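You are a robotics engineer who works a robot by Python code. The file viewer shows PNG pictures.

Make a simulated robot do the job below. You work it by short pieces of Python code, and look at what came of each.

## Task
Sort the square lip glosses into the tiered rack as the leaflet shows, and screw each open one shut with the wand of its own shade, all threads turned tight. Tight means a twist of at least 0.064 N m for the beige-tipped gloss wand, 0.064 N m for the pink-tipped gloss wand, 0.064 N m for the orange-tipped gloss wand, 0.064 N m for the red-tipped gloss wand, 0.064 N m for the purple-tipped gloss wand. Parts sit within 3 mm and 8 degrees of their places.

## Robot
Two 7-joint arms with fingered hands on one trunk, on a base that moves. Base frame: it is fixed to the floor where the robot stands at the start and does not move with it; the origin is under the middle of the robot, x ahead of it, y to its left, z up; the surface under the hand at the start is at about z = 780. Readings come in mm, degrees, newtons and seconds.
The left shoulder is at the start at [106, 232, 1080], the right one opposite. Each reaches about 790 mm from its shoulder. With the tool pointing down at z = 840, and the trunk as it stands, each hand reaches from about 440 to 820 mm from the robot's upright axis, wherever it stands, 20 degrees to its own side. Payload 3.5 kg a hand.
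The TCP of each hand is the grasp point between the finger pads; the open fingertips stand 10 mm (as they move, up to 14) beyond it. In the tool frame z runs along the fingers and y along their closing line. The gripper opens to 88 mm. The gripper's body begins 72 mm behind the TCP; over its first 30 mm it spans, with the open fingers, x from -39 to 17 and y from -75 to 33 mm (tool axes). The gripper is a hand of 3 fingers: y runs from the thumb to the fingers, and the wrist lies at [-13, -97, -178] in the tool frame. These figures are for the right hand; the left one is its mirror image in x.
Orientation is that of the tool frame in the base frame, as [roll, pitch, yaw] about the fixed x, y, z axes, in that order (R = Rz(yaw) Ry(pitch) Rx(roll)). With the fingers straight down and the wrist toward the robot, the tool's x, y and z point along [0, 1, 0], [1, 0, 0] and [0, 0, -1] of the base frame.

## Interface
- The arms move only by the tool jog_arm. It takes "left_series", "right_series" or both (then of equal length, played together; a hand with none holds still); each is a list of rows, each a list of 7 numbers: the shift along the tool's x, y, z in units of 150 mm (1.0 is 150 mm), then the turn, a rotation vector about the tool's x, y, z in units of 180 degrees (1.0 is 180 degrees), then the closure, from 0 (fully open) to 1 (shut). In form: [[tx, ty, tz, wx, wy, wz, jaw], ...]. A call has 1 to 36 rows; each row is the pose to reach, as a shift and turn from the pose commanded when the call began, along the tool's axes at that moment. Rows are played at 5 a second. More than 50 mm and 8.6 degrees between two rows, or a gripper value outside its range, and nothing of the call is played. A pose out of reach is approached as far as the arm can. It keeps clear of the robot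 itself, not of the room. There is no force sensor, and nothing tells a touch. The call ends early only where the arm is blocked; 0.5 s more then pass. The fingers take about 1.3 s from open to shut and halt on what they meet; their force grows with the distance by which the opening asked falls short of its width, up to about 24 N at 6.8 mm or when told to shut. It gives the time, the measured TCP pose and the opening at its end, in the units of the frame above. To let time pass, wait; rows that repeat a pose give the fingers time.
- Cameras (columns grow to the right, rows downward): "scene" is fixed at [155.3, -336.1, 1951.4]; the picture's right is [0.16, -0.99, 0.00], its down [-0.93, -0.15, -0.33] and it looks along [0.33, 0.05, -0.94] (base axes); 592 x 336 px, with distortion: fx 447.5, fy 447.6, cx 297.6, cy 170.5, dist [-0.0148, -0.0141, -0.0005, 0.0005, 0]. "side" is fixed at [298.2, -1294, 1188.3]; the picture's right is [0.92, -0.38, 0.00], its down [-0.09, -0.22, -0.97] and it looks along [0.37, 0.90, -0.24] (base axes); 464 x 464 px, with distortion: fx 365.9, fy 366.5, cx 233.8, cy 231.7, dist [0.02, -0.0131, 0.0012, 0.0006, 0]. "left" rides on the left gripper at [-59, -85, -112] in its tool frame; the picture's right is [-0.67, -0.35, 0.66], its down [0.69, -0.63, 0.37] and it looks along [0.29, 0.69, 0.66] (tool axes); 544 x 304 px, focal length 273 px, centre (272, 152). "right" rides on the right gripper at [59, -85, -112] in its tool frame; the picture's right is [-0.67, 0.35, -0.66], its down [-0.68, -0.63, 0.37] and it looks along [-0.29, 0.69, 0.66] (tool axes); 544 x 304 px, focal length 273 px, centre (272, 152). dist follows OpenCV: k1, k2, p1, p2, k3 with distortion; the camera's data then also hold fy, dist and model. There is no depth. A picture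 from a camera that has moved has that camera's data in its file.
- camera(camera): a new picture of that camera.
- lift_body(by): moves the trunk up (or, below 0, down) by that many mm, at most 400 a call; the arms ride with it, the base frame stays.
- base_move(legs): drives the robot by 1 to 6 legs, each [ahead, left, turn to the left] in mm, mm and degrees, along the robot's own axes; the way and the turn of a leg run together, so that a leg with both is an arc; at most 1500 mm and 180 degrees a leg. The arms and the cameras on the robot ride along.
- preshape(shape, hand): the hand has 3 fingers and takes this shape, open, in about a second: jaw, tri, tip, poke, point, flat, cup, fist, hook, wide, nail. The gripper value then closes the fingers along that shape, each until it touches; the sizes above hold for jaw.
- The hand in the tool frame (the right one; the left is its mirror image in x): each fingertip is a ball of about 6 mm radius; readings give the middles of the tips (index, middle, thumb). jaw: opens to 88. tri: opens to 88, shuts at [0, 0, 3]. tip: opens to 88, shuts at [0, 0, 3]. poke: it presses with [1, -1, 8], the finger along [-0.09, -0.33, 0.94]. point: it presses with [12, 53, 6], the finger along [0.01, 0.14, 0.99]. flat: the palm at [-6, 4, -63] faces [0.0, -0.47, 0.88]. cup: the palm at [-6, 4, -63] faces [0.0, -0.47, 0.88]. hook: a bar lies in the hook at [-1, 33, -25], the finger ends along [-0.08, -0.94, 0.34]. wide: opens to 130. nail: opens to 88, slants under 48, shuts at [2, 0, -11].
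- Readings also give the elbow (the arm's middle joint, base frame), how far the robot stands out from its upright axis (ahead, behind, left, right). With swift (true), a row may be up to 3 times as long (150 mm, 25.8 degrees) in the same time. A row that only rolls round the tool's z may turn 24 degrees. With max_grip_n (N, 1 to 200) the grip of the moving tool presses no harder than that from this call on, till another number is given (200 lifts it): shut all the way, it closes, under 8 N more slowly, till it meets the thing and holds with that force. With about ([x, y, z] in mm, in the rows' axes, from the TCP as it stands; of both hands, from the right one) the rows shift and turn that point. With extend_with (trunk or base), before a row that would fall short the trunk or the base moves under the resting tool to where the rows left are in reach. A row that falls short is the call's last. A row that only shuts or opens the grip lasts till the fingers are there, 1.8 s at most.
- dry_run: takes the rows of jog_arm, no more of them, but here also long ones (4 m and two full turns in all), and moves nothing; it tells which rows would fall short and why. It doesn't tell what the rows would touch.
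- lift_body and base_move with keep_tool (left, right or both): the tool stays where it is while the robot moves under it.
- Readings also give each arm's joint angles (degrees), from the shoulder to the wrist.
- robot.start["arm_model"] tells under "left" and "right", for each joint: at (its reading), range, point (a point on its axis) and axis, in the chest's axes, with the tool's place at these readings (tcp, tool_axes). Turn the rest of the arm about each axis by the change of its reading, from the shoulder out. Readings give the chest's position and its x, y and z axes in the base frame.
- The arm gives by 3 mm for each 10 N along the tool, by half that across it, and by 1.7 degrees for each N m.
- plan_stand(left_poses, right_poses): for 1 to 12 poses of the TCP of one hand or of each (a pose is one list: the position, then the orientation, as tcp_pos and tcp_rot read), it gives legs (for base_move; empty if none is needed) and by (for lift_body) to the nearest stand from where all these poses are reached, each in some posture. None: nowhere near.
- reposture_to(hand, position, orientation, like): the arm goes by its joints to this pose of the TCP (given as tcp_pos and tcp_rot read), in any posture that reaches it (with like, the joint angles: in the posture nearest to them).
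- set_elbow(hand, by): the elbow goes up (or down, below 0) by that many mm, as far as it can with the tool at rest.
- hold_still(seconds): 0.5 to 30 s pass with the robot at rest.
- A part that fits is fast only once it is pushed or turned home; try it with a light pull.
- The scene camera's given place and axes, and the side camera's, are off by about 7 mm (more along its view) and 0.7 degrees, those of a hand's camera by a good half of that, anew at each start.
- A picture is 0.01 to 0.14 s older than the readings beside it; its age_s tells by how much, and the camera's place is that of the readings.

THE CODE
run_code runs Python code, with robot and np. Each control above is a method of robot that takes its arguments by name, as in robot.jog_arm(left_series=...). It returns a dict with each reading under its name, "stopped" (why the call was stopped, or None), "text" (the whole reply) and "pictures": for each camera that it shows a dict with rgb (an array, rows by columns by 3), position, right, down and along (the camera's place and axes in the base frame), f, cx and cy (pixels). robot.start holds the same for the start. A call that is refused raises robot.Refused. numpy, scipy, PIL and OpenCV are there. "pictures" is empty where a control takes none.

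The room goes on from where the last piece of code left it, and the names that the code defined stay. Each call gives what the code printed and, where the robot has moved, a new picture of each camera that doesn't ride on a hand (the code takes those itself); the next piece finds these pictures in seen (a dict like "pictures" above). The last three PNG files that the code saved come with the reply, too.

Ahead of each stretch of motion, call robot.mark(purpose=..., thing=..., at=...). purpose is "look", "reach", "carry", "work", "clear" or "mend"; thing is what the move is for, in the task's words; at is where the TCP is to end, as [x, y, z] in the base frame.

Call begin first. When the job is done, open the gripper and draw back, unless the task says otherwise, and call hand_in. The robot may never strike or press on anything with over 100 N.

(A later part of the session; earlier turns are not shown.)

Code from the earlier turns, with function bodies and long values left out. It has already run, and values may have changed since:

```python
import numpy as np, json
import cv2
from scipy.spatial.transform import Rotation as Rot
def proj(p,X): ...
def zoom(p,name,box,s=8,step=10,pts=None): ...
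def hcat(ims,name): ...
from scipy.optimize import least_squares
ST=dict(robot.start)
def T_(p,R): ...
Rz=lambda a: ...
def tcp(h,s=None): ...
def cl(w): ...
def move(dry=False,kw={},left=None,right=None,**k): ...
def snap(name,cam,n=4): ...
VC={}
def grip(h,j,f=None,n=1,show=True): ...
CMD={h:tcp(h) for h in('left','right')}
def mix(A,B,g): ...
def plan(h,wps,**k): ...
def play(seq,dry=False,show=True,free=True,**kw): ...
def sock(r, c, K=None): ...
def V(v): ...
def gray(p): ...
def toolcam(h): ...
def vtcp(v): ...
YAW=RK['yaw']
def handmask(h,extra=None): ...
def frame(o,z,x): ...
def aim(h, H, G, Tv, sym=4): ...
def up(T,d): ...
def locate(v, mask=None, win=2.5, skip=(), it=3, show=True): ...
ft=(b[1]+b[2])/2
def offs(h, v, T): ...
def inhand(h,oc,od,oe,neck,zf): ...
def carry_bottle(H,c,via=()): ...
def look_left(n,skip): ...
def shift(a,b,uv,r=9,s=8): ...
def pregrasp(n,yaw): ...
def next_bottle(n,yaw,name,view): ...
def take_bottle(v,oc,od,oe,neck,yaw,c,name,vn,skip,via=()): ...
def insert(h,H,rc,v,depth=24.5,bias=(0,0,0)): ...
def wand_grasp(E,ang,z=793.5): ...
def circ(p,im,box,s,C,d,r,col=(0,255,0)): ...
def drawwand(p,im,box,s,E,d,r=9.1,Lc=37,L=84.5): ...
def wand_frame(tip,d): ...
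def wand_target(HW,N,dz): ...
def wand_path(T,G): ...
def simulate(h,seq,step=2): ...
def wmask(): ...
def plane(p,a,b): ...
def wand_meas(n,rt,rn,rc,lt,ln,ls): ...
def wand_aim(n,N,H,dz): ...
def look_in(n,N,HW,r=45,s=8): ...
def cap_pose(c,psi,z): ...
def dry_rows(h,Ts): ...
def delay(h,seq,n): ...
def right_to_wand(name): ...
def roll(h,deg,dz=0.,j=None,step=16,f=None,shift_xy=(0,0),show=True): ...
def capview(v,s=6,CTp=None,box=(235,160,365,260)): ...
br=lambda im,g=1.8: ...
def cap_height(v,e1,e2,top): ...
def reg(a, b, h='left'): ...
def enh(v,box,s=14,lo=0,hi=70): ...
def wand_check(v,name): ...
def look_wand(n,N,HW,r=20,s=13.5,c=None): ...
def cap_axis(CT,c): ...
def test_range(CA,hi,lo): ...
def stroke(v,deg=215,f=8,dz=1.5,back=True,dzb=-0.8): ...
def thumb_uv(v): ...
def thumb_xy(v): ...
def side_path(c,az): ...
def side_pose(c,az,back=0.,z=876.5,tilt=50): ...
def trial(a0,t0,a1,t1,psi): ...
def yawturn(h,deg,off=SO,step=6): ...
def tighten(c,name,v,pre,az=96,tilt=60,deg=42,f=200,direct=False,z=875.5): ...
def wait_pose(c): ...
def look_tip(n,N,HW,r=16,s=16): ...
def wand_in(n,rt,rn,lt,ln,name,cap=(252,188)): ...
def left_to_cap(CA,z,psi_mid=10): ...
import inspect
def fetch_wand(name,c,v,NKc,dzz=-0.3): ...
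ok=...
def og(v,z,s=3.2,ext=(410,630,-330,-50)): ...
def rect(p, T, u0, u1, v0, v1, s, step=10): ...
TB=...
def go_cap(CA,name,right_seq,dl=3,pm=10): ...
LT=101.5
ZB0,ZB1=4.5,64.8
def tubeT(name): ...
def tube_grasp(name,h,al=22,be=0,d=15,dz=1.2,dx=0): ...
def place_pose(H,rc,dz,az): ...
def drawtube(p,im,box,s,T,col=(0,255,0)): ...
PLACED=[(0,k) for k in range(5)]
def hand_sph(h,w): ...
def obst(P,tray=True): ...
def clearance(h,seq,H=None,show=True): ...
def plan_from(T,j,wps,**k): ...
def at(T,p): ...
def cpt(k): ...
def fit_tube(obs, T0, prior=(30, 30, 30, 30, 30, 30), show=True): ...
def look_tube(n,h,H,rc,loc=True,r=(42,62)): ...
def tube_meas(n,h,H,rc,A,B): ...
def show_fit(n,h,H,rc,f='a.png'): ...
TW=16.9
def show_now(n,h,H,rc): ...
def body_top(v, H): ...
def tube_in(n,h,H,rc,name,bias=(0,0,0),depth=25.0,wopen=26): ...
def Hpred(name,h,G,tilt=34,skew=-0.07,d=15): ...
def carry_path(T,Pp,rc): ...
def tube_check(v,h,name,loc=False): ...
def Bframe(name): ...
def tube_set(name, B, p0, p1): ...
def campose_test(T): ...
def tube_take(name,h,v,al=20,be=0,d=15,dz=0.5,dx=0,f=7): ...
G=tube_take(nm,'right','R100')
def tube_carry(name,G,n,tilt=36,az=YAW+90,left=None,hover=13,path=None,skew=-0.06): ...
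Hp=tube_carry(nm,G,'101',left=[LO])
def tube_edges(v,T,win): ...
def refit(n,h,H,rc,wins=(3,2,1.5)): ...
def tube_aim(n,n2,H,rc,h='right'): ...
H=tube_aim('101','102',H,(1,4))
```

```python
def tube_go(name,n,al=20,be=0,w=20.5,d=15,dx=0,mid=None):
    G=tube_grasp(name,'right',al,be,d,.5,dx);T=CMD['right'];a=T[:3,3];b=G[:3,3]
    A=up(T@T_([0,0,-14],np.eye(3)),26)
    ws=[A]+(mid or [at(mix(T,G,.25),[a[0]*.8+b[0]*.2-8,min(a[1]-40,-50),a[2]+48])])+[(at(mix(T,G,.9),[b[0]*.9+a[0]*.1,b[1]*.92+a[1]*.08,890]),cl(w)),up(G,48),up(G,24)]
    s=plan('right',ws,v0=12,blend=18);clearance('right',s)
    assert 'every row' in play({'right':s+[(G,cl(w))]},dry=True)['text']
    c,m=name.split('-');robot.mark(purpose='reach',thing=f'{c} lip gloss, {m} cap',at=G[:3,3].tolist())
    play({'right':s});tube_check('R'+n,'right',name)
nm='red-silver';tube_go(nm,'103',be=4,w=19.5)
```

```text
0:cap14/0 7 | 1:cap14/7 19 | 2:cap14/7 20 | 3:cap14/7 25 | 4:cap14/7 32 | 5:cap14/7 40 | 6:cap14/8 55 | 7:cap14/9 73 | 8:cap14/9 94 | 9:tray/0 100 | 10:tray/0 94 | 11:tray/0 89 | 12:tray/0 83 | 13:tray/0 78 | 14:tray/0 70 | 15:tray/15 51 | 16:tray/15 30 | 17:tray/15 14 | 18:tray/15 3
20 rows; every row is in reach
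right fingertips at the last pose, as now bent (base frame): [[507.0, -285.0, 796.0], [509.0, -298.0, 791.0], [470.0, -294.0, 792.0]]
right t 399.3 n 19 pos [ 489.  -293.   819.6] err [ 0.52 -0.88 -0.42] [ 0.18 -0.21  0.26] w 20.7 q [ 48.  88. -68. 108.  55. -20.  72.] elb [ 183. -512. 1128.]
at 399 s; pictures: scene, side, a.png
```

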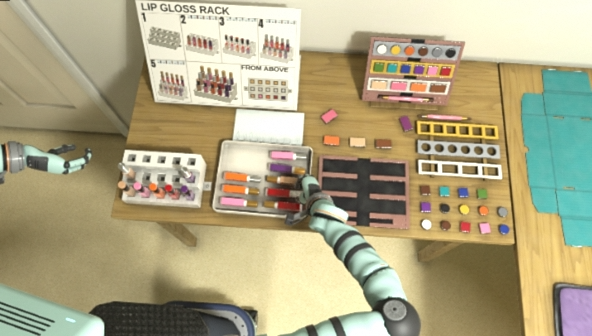

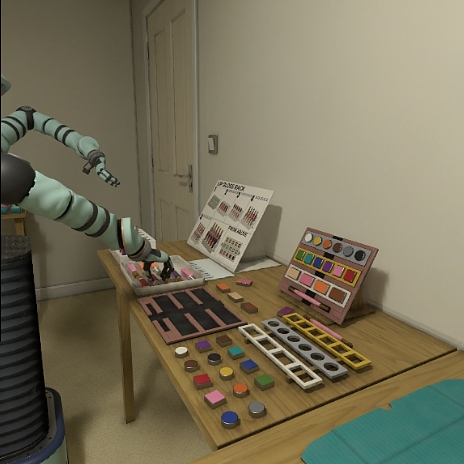

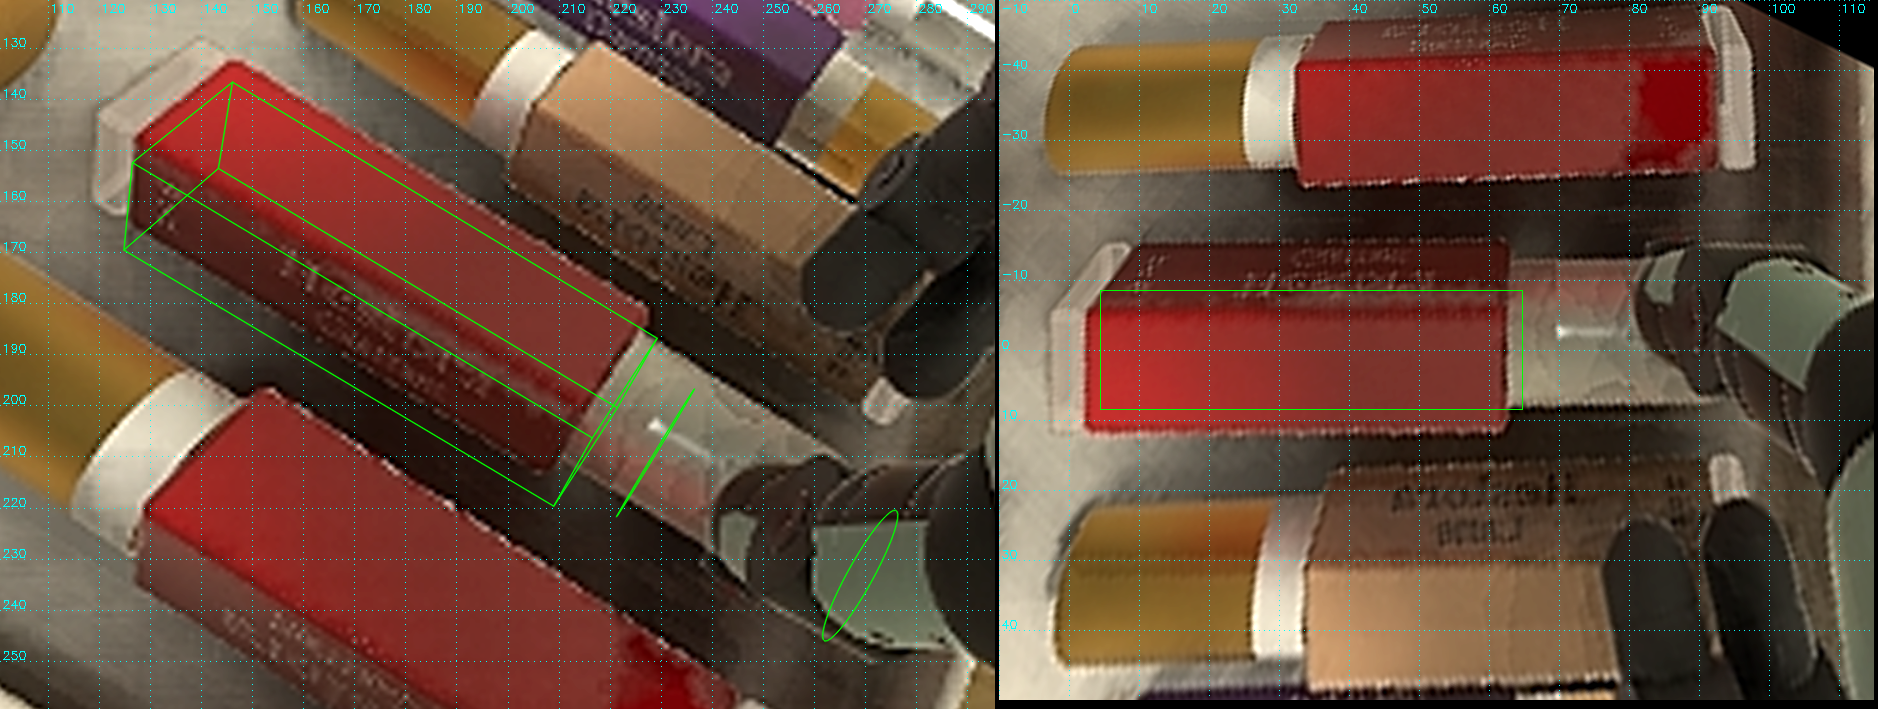

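```python
B=Bframe(nm);tube_set(nm,B,(2.3,2.85),(62.5,2.85));tube_set('red-gold',B,(92.3,-34.3),(32.5,-32.3));tube_set('beige-gold',B,(93.9,38.7),(33.7,40.2))
G=tube_take(nm,'right','R103',be=4)
ft=np.array(ST['right_fingertips']);ok=9<ST['right_grip_width']<18 and abs(ft[0,1]-ft[1,1])<4 and np.linalg.norm(vtcp('R103g')[:3,3]-G[:3,3])<3.5
if ok: Hp=tube_carry(nm,G,'104',tilt=35,skew=-0.01)
```

```text
red-silver (490.0, -307.9, 5.7) -> [ 492.61 -305.33] 5.699999999999991 len 60.20000000000002
red-gold (445.3, -207.4, 4.3) -> [ 448.58 -205.83] 3.7844671906922587 len 59.83343546880794
beige-gold (517.1, -200.7, 4.4) -> [ 520.53 -199.84] 4.272659638983756 len 60.21868480795642
right t 400.4 n 3 pos [ 492.9 -289.8  803.4] err [ 1.55 -0.71  6.19] [ 0.   -1.03  0.09] w 20.4 q [ 45.  85. -66. 106.  51. -20.  74.] elb [ 183. -509. 1110.]
BIG ERROR t: 400.4
left_tcp_pos: [434.8, 195.2, 1041.6]
left_tcp_rot: [-180.0, -47.9, -16.7]
left_grip_width: 25.3
left_shape: jaw
left_fingertips: [[-5.6, 18.9, 3.3], [9.9, 19.4, 3.6], [-0.7, -20.2, 2.0]]
left_joint angles: [129.2, 83.7, -126.5, 119.3, -13.0, 22.6, 37.9]
left_elbow: [130.1, 473.7, 1285.1]
right_tcp_pos: [492.9, -289.8, 803.4]
right_tcp_rot: [174.8, -19.8, 97.3]
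right_grip_width: 20.4
right_shape: jaw
right_fingertips: [[5.6, 14.2, 2.4], [-8.5, 14.2, 2.7], [0.4, -16.0, 2.0]]
right_joint a
Traceback (most recent call last):
  File "code149", line 2, in <module>
    G=tube_take(nm,'right','R103',be=4)
  File "code143", line 17, in tube_take
    move(**{h:[up(Gc,17),Gc]},vmax=12,v0=6,v1=4,blend=3,kw=dict(free=False))
    ~~~~^^^^^^^^^^^^^^^^^^^^^^^^^^^^^^^^^^^^^^^^^^^^^^^^^^^^^^^^^^^^^^^^^^^^
  File "code11", line 67, in move
    return play({h:plan(h,w,**k) for h,w in(('left',left),('right',right)) if w},dry,**kw)
  File "code19", line 30, in play
    print('BIG ERROR',r['text'][:500]);CMD[h]=T;raise RuntimeError('short')
                                                ^^^^^^^^^^^^^^^^^^^^^^^^^^^
RuntimeError: short
at 400 s; pictures: scene, side
```

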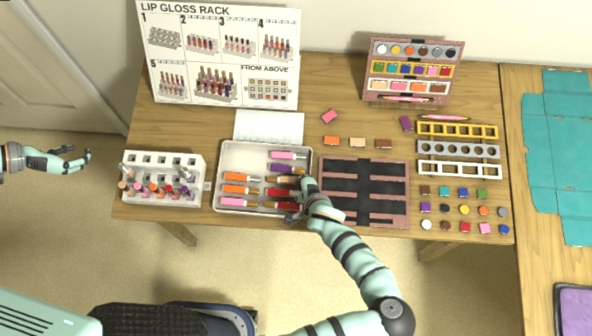

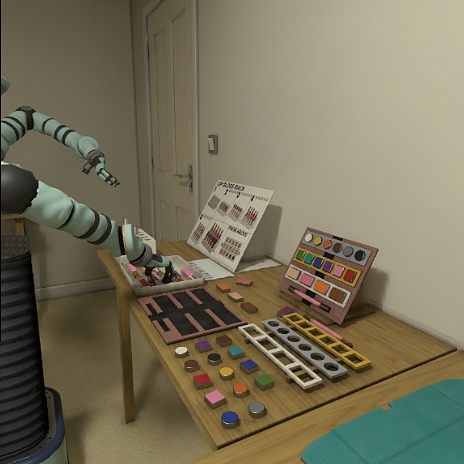

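```python
snap('R105','right',8);snap('S105','side',10)
p=V('R105');box=(190,130,320,260);a=br(zoom(p,None,box,7),1.5)
for k in('red-silver','red-gold','beige-gold'): drawtube(p,a,box,7,tubeT(k))
hcat([a,br(zoom(p,None,box,7,0),1.8)],'a.png')
hcat([br(zoom(V('S105'),None,(125,245,205,300),12),1.3)],'b.png')
T=tcp('right');ft=np.array(ST['right_fingertips']);Tt=np.linalg.inv(Bframe(nm));print((ft@T[:3,:3].T+T[:3,3])@Tt[:3,:3].T+Tt[:3,3]+[0,0,8.6])
```

```text
[[ 80.04  16.03  12.26]
 [ 93.2   16.42   7.2 ]
 [ 84.98 -13.96   8.3 ]]
at 400 s; pictures: a.png, b.png
```

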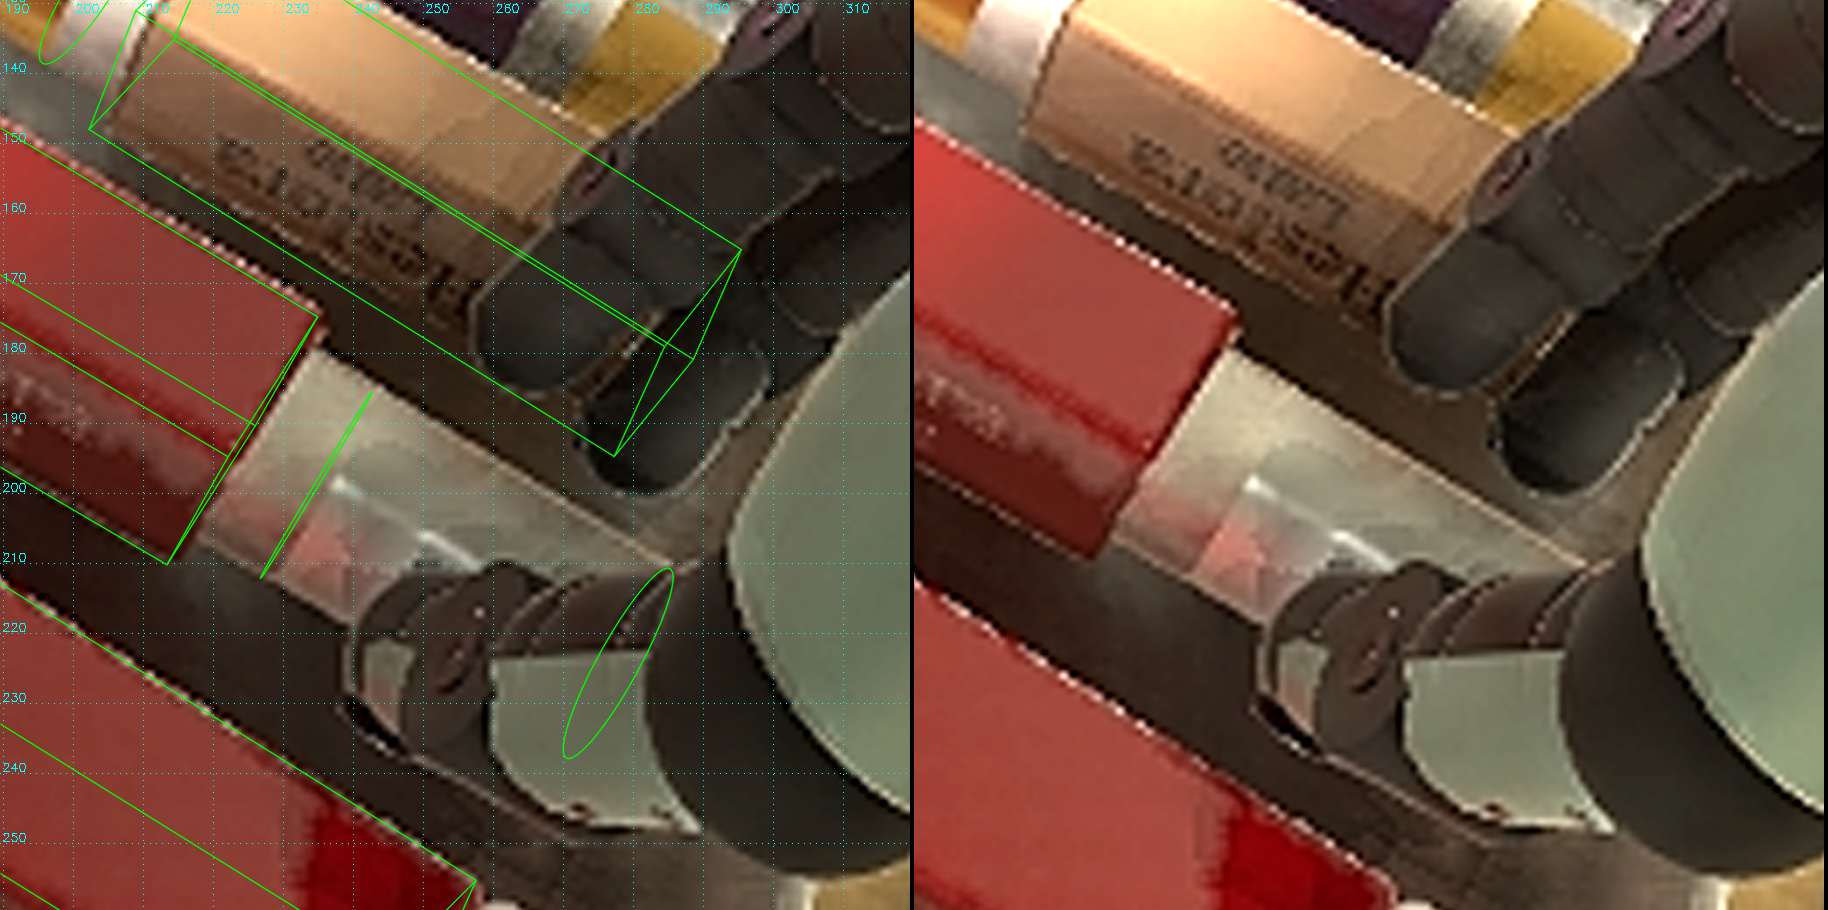

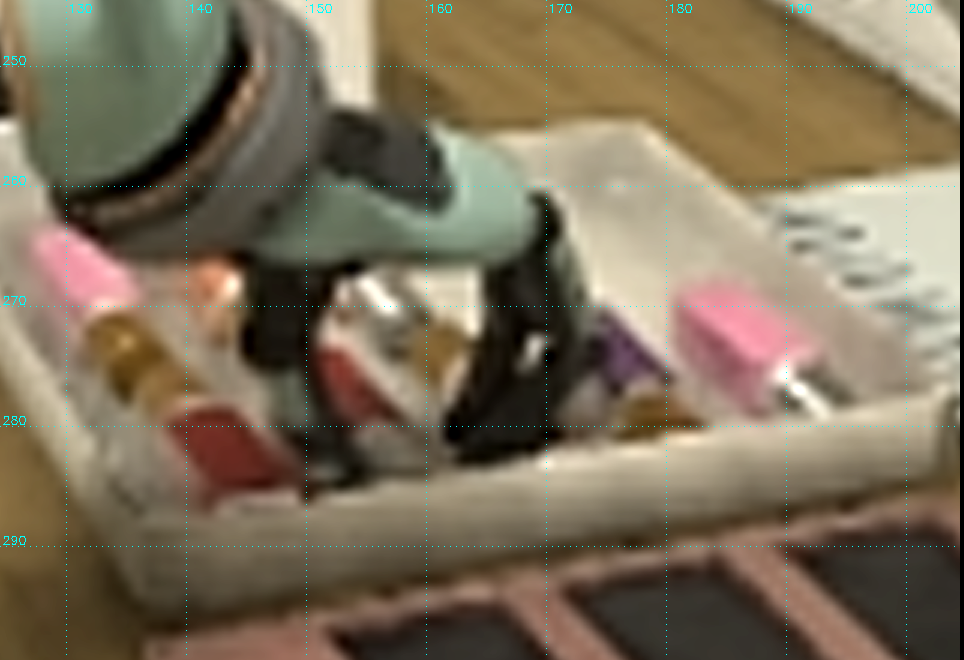

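```python
T=tcp('right');CMD['right']=T_(T[:3,3]-[1.55,-0.71,6.19],Rot.from_rotvec(np.radians([0,1.03,-0.09])).as_matrix()@T[:3,:3])
robot.mark(purpose='mend',thing='red lip gloss, silver cap',at=G[:3,3].tolist())
A=up(CMD['right'],[0.5,0,4.5])
play({'right':[(A,cl(24)),(up(A,[1,0,0]),cl(29)),(up(A,[2,0,0]),cl(34)),(up(A,[2,0,0]),cl(34))]},free=False)
print(ST['right_fingertips']);tube_check('R106','right',nm)
T=tcp('right');ft=np.array(ST['right_fingertips']);Tt=np.linalg.inv(Bframe(nm));print((ft@T[:3,:3].T+T[:3,3])@Tt[:3,:3].T+Tt[:3,3]+[0,0,8.6])
```

```text
right t 401.8 n 4 pos [ 494.8 -290.3  801.5] err [ 0.95 -1.21 -0.21] [ 0.12 -0.35 -0.07] w 36.2 q [ 46.  85. -67. 106.  53. -20.  73.] elb [ 186. -511. 1110.]
[[5.3, 23.1, 4.0], [-9.2, 28.3, 4.2], [-0.2, -23.0, 1.1]]
[[ 80.55  26.89   9.27]
 [ 94.14  32.38   4.51]
 [ 86.44 -19.18   6.71]]
at 402 s; pictures: scene, side, a.png
```

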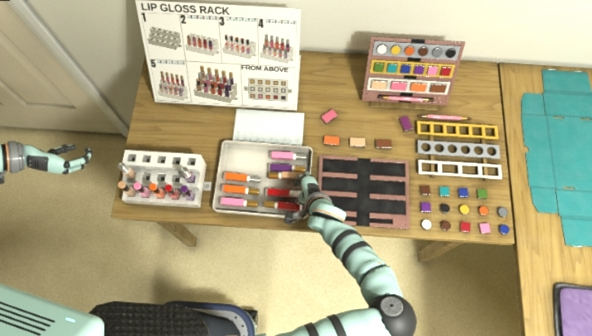

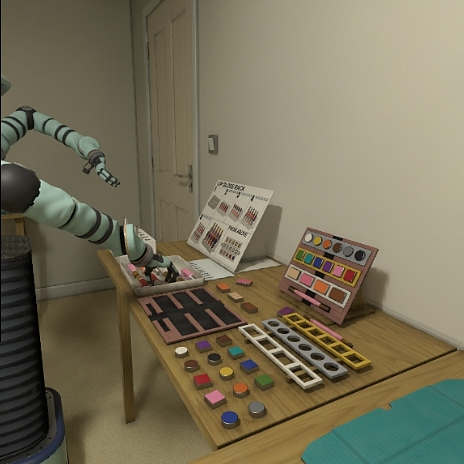

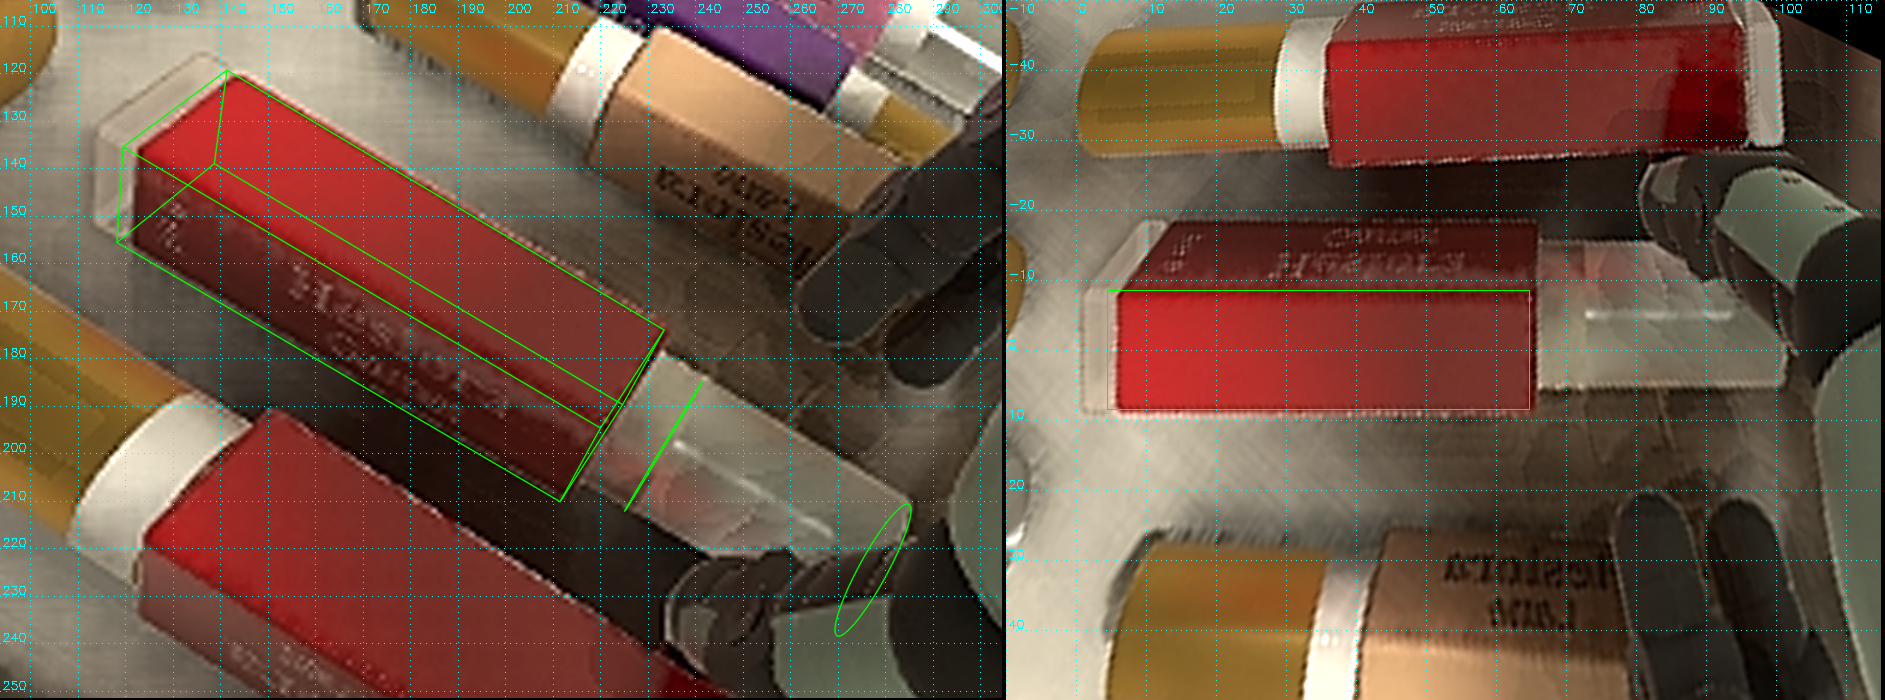

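```python
Gc=offs('right','R106',tube_grasp(nm,'right',20,4,15,0.3,0.3));A=CMD['right']
robot.mark(purpose='reach',thing='red lip gloss, silver cap',at=G[:3,3].tolist())
play({'right':[(mix(A,Gc,.1),cl(27)),(mix(A,Gc,.4),cl(21)),(Gc,cl(20)),(Gc,cl(20))]},free=False)
grip('right',1.0,7,n=2);snap('R107','right',6);print('off target',vtcp('R107')[:3,3]-G[:3,3])
p=V('R107');box=(100,90,320,260);a=br(zoom(p,None,box,5),1.4)
for k in('red-silver',): drawtube(p,a,box,5,tubeT(k))
hcat([a],'a.png')
```

```text
right t 403.7 n 4 pos [ 490.1 -288.3  796. ] err [ 0.14 -0.83 -0.59] [-0.18 -0.44 -0.2 ] w 20.2 q [ 44.  84. -66. 106.  50. -21.  74.] elb [ 186. -510. 1106.]
right w 12.5 [[5.4, 12.3, 2.9], [-9.4, 12.6, 4.4], [0.3, -13.0, 3.5]] [ 490.1 -288.4  796.1] None
off target [ -59.25 -124.03    0.09]
at 405 s; pictures: scene, side, a.png
```

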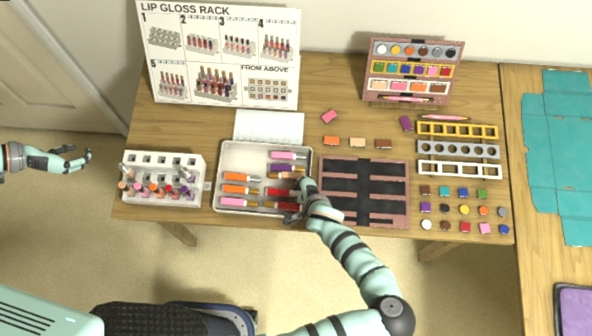

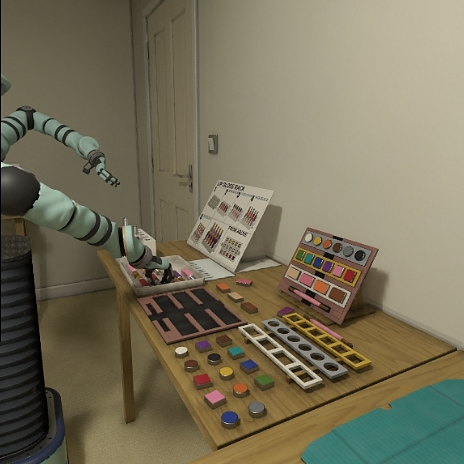

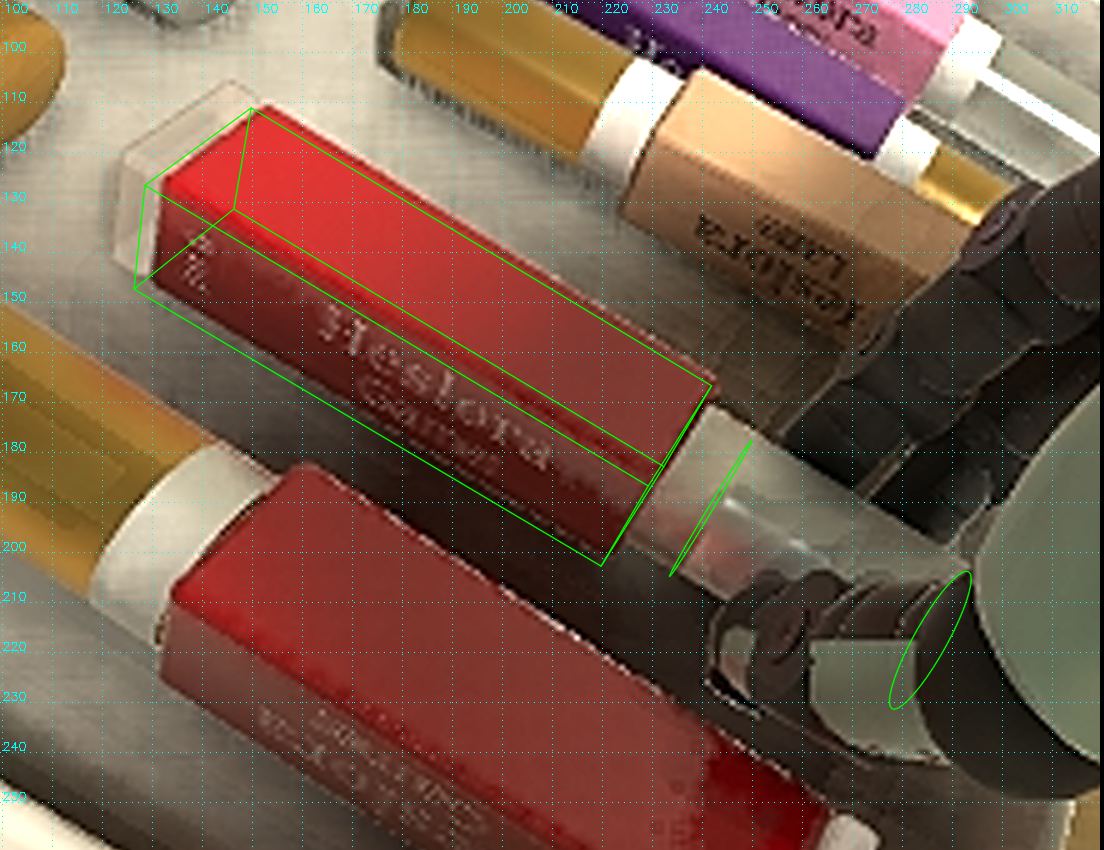

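```python
G=tube_grasp(nm,'right',20,4,15,0.3,0.3)
def carry_path(T,Pp,rc):
    top=962+22*(rc[0]-1);a=T[:3,3];b=Pp[:3,3]
    if rc[1]==4 and rc[0]==1: pass
    # rise, swing upright on the way, come in over the tubes already there
    hi=top+(42 if any(q[0]==rc[0] and q[1]>rc[1] for q in PLACED) else 22)
    return [up(T,42),at(mix(T,Pp,.25),[a[0]*.8+b[0]*.2,a[1]+.2*(b[1]-a[1])-10,925]),at(mix(T,Pp,.75),[b[0]+3,-75,hi+20]),at(Pp,[b[0],b[1]-14,hi+14]),up(Pp,30),Pp]
rc=TB[nm][4];Hp=Hpred(nm,'right',G,35,-0.01);Pp=place_pose(Hp,rc,13,YAW+90)
s3=plan('right',carry_path(CMD['right'],Pp,rc),v0=10);clearance('right',s3,Hp);print(Pp[:3,3])
```

```text
0:tray/15 -4 [tray -29] | 1:tray/15 23 [tray -3] | 2:tray/0 50 [tray 17] | 3:tray/0 73 [tray 35] | 4:tray/0 97 [tray 53] | 5:tray/0 115 [tray 66] | 6:tray/0 129 [tray 74] | 7:tray/0 143 [tray 83] | 8:cap14/7 134 [cap04 85] | 9:cap14/7 122 [cap14 73] | 10:cap14/7 114 [cap14 60] | 11:cap14/7 112 [cap14 49] | 12:cap14/7 109 [cap14 38] | 13:cap14/7 102 [cap14 25] | 14:cap14/7 99 [cap14 21] | 15:cap14/7 97 [cap14 18] | 16:cap14/0 72 [cap14 18] | 17:cap14/0 49 [cap14 21] | 18:cap14/0 33 [tier2 13] | 19:cap14/0 24 [tier2 13]
[463.6   34.49 935.96]
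at 405 s; pictures: none, as the robot has not moved
```

```python
def carry_path(T,Pp,rc):
    a=T[:3,3];b=Pp[:3,3];z=b[2]+38;ex=Rz(YAW)[:,0];ey=Rz(YAW)[:,1]
    lane=lambda y,dx,z:(lambda q:[q[0],q[1],z])(b+dx*ex+(y-b[1])*ey)
    w=[up(T,42),at(mix(T,Pp,.3),[a[0]*.7+(b[0]+45)*.3,min(a[1]+.25*(b[1]-a[1]),-130),925]),at(mix(T,Pp,.85),lane(-70,42,z+6))]
    if rc[1]<4: w+=[at(Pp,lane(b[1]-16,38,z))]
    return w+[up(Pp,[1,0,32]),up(Pp,12),Pp]
def hand_gap(seq,TL=None):
    TL=CMD['left'] if TL is None else TL;A=hand_sph('left',26);PA=A[:,:3]@TL[:3,:3].T+TL[:3,3];B=hand_sph('right',20);m=1e9
    for T,j in seq:
        PB=B[:,:3]@T[:3,:3].T+T[:3,3];m=min(m,(np.linalg.norm(PA[:,None]-PB[None],axis=2)-A[:,3,None]-B[None,:,3]).min())
    return m
def path_min(seq,H):
    o=[]
    for T,j in seq[3:-2]:
        B=T@H;Q=np.array([[a*TW/2,b*TW/2,z] for a in(-1,1) for b in(-1,1) for z in(0,15,30,45,65)])@B[:3,:3].T+B[:3,3];o.append(min(v.min() for v in obst(Q).values()))
    return min(o)
def tube_carry(name,G,n,tilt=35,az=YAW+90,left=None,hover=13,path=None,skew=-0.01):
    rc=TB[name][4];Hp=Hpred(name,'right',G,tilt,skew);Pp=place_pose(Hp,rc,hover,az)
    s3=plan('right',(path or carry_path)(CMD['right'],Pp,rc),v0=10,blend=16);clearance('right',s3,Hp);clearance('right',[(up(Pp,-25-hover),1.0),(up(Pp,-25-hover),cl(26))])
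    g=hand_gap(s3,left[-1] if left else None);m=path_min(s3,Hp);print('hand gap',g,'tube gap',m);assert g>20 and m>11
    seq={'right':s3};sd={'right':s3+[(up(Pp,-25-hover),1.)]}
    if left is not None: seq['left']=sd['left']=plan('left',left,vmax=20)
    assert 'every row' in play(sd,dry=True)['text']
    c,m=name.split('-');robot.mark(purpose='carry',thing=f'{c} lip gloss, {m} cap',at=up(Pp,-25-hover)[:3,3].tolist())
    play(seq);look_tube(n,'right',Hp,rc);return Hp
Hp=tube_carry(nm,G,'108')
```

```text
0:tray/15 -4 [tray -29] | 1:tray/15 23 [tray -3] | 2:tray/0 44 [tray 12] | 3:tray/0 63 [tray 26] | 4:tray/0 83 [tray 39] | 5:tray/0 102 [tray 53] | 6:tray/0 112 [tray 58] | 7:tray/0 119 [tray 60] | 8:tray/0 126 [tray 62] | 9:cap14/9 113 [tray 65] | 10:cap14/9 100 [tier2 62] | 11:cap14/9 90 [tier2 53] | 12:cap14/9 82 [cap14 46] | 13:cap14/8 77 [cap14 38] | 14:cap14/7 63 [cap14 19] | 15:cap14/7 61 [cap14 18] | 16:cap14/0 57 [cap14 17] | 17:cap14/0 48 [tier2 20] | 18:cap14/0 33 [tier2 13] | 19:cap14/0 24 [tier2 13]
0:cap14/2 8 | 1:cap14/1 4
hand gap 102.79291922915841 tube gap 17.406322746066827
21 rows; every row is in reach
right fingertips at the last pose, as now bent (base frame): [[462.0, 46.0, 891.0], [470.0, 49.0, 902.0], [468.0, 22.0, 895.0]]
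right t 409.2 n 20 pos [461.6  34.7 933.2] err [-2.    0.21 -2.76] [-0.38 -0.18 -0.18] w 11.7 q [ 78.  52. -77. 124.  33. -52.  17.] elb [ 330. -367. 1090.]
R108 edges 12 rms 0.56 d [-0.03  0.06  0.04] [ 0.15  0.04 -0.2 ] tcp [461.17  35.1  933.73]
L108 edges 22 rms 0.45 d [0.02 0.09 0.02] [ 0.11 -0.04  0.17] tcp [ 438.07  195.37 1039.71]
[[5.4, 12.3, 2.9], [-10.7, 11.9, 3.7], [0.3, -13.0, 3.5]]
at 409 s; pictures: scene, side, a.png
```

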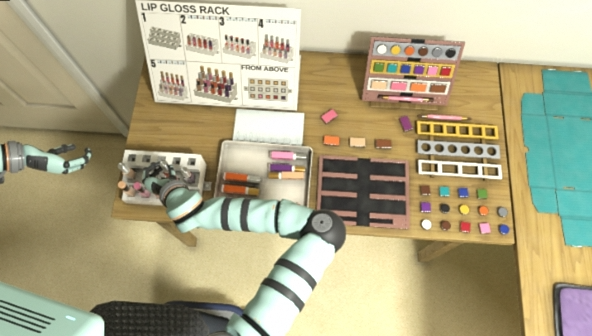

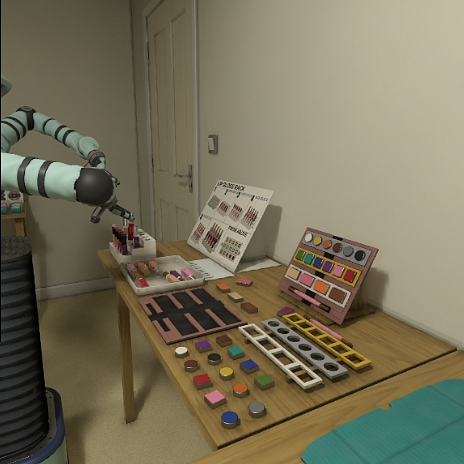

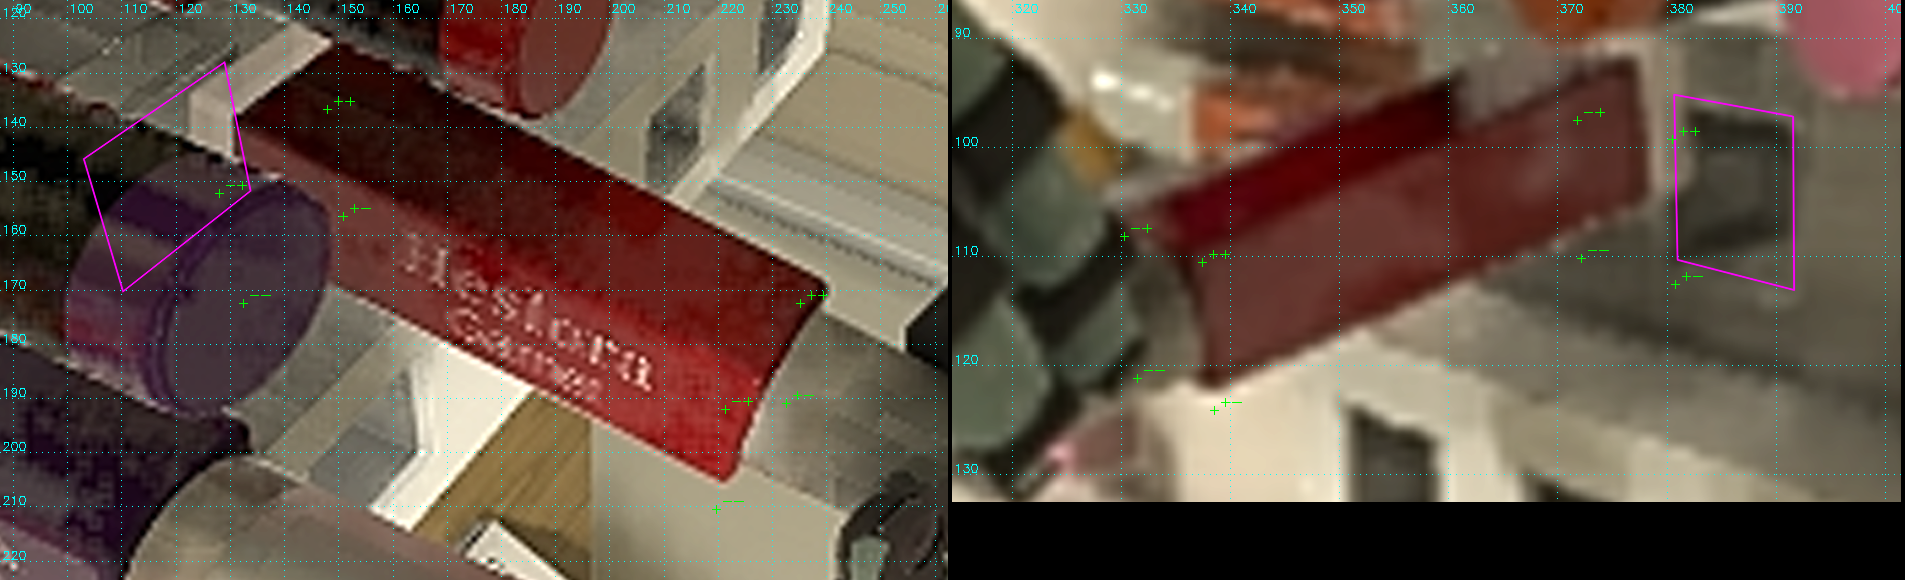

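```python
H=tube_meas('108','right',Hp,(1,3),{'++2':(240.3,168.8),'--2':(222,206),'++1':(149.5,124),'-+1':(130.3,138.3)},{'+-2':(337.8,122.3),'++1':(377.5,91.5),'+-1':(378.5,104.8),'++2':(336.5,109.5)})
H=refit('108','right',H,(1,3),wins=(2,1.5));show_fit('108','right',H,(1,3),'b.png')
H=tube_aim('108','109',H,(1,3))
```

```text
d [ 2.13  0.54  1.51  7.57  2.88 -7.05] res [ 0.4  0.   0.   0.2  0.2  1.2 -0.3 -0.1  0.5 -0.2  0.6 -0.1  0.3 -0.7 -0.  -0.1] [(1, 1, 2), (-1, -1, 2), (1, 1, 1), (-1, 1, 1), (1, -1, 2), (1, 1, 1), (1, -1, 1), (1, 1, 2)]
foot-socket [-14.51  -0.92  13.15] lean [7.69 2.58] yaw -6.931887895288071 | grip pt [-3.13  0.52  3.57] dir [-0.89  0.02 -0.46] tilt 27.11559307807363
refit d [ 0.49 -0.79  0.12  0.57 -0.38  8.17] n [34, 36] med 0.18987317712902374 | foot-socket [-14.48   0.09  13.22] lean [8.24 2.16] yaw 1.1
right t 410.1 n 3 pos [466.6  31.8 925.9] err [ 1.04  0.27 -0.77] [-0.3   0.08  0.06] w 11.7 q [ 70.  51. -75. 124.  16. -53.  19.] elb [ 316. -374. 1058.]
few edges 3
L109 edges 25 rms 0.42 d [0.01 0.09 0.  ] [ 0.18 -0.13  0.01] tcp [ 438.05  195.41 1039.64]
[[5.4, 12.3, 2.9], [-10.7, 11.9, 3.7], [0.3, -13.0, 3.5]]
refit d [-0.01  0.2   1.1  -0.16  0.02 -5.09] n [28, 36] med 0.17047236458382067 | foot-socket [ 1.11 -0.32  5.87] lean [0.02 0.2 ] yaw -4.8
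at 410 s; pictures: scene, side, b.png, a.png
```

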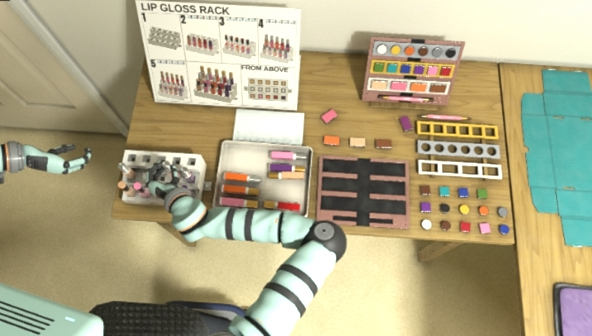

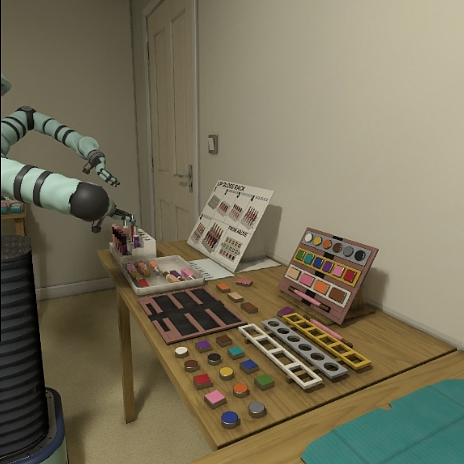

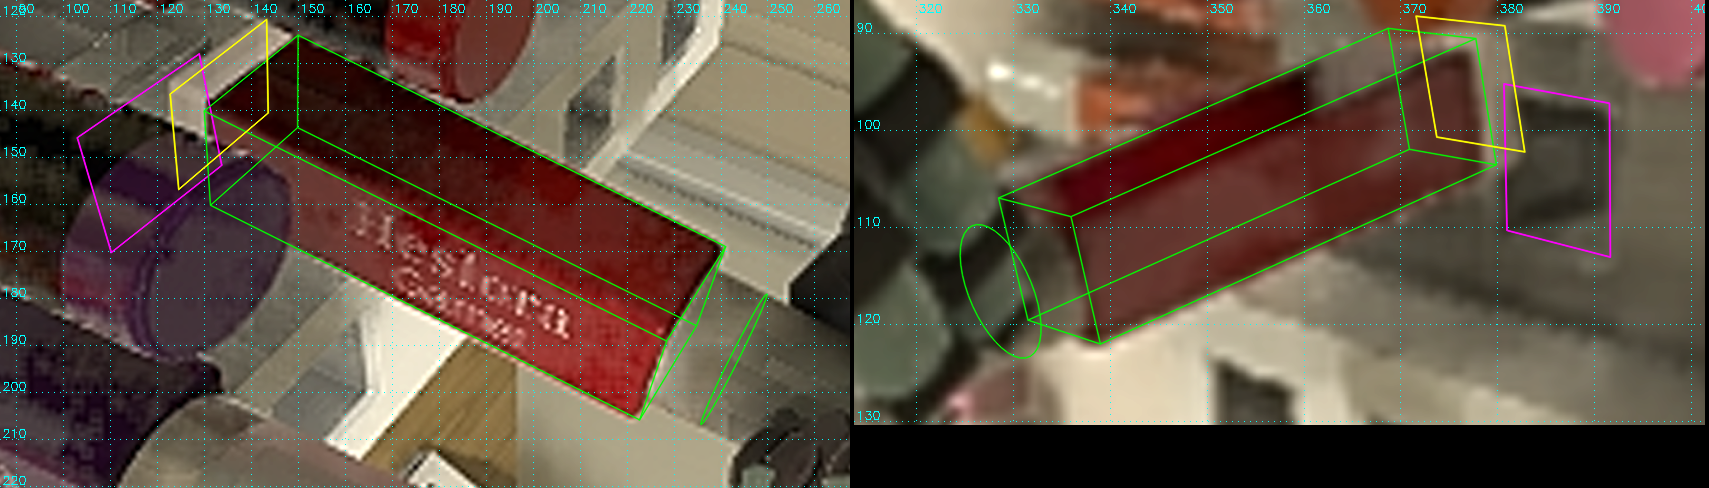

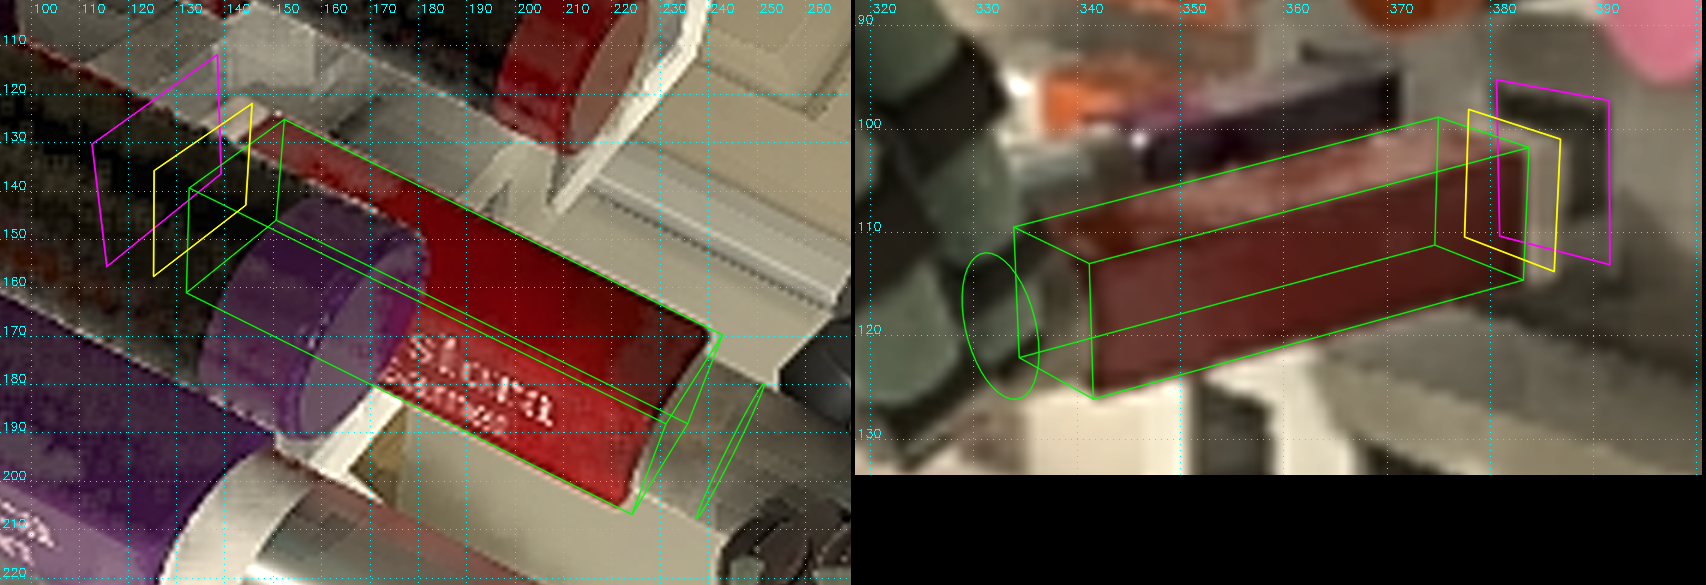

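```python
src=inspect.getsource(tube_edges).replace("if vis[(a,0)]!=vis[(0,b)]:","if vis[(a,0)] or vis[(0,b)]:").replace("g[i]>0.7","g[i]>0.5")
exec(src)
VC['R109']=VC['R108'].copy()
def fitclip(n,H,rc):
    H=refit(n,'right',H,rc,wins=(2,1.5,1.5));return H
for a in(0,-4,4):
    Hx=fitclip('109',H@T_([0,0,0],Rz(a)),(1,3))
Hy=fitclip('108',H,(1,3))
H=fitclip('109',Hy,(1,3));show_fit('109','right',H,(1,3))
```

```text
refit d [-0.11 -0.11  0.24  0.15 -0.29 -2.47] n [45, 50] med 0.1637982535441201 | foot-socket [0.9  0.02 6.43] lean [ 0.12 -0.18] yaw -7.3
refit d [-0.07 -0.09  0.21  0.14 -0.23  1.11] n [45, 50] med 0.18180095960440112 | foot-socket [ 0.9  -0.04  6.41] lean [ 0.11 -0.12] yaw -7.7
refit d [ 0.01 -0.01 -0.16 -0.19 -0.1  -2.62] n [39, 50] med 0.24101536972786905 | foot-socket [ 1.29 -0.18  6.03] lean [-0.19  0.03] yaw -3.5
refit d [ 0.26 -0.53 -1.04  0.49  0.14  2.12] n [48, 50] med 0.2287224118607852 | foot-socket [-14.63   0.09  13.31] lean [8.57 2.31] yaw -1.8
refit d [-0.09  0.38  0.84 -0.52 -0.11 -1.01] n [38, 50] med 0.23295324780844903 | foot-socket [ 1.19 -0.23  6.  ] lean [-0.03  0.15] yaw -3.7
at 410 s; pictures: a.png
```

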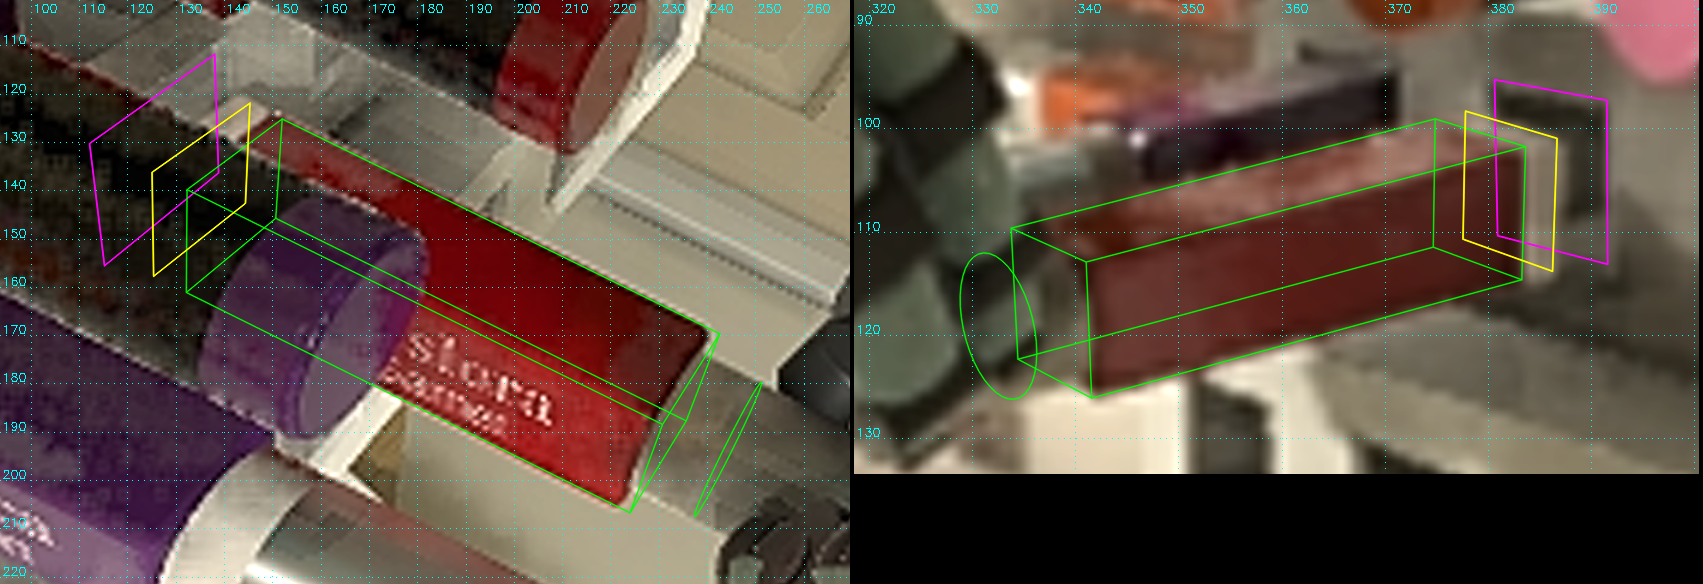

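```python
H=fitclip('109',H@T_([0,0,0],Rz(-4)),(1,3));H=H@T_([0,0,0],Rz(0.7))
print(tube_in('109','right',H,(1,3),'red lip gloss, silver cap',depth=24.5,wopen=25))
```

```text
refit d [-0.2  -0.02  0.4   0.24 -0.23  0.22] n [45, 50] med 0.1773364421349374 | foot-socket [ 0.87 -0.03  6.4 ] lean [ 0.18 -0.11] yaw -7.5
right t 412.4 n 9 pos [465.6  30.2 911.9] err [ 0.96 -0.8   0.64] [0.14 0.03 0.09] w 11.7 q [ 68.  53. -77. 121.  11. -40.  14.] elb [ 310. -388. 1058.]
colour end 63.0 55.75
False
at 412 s; pictures: scene, side, a.png
```

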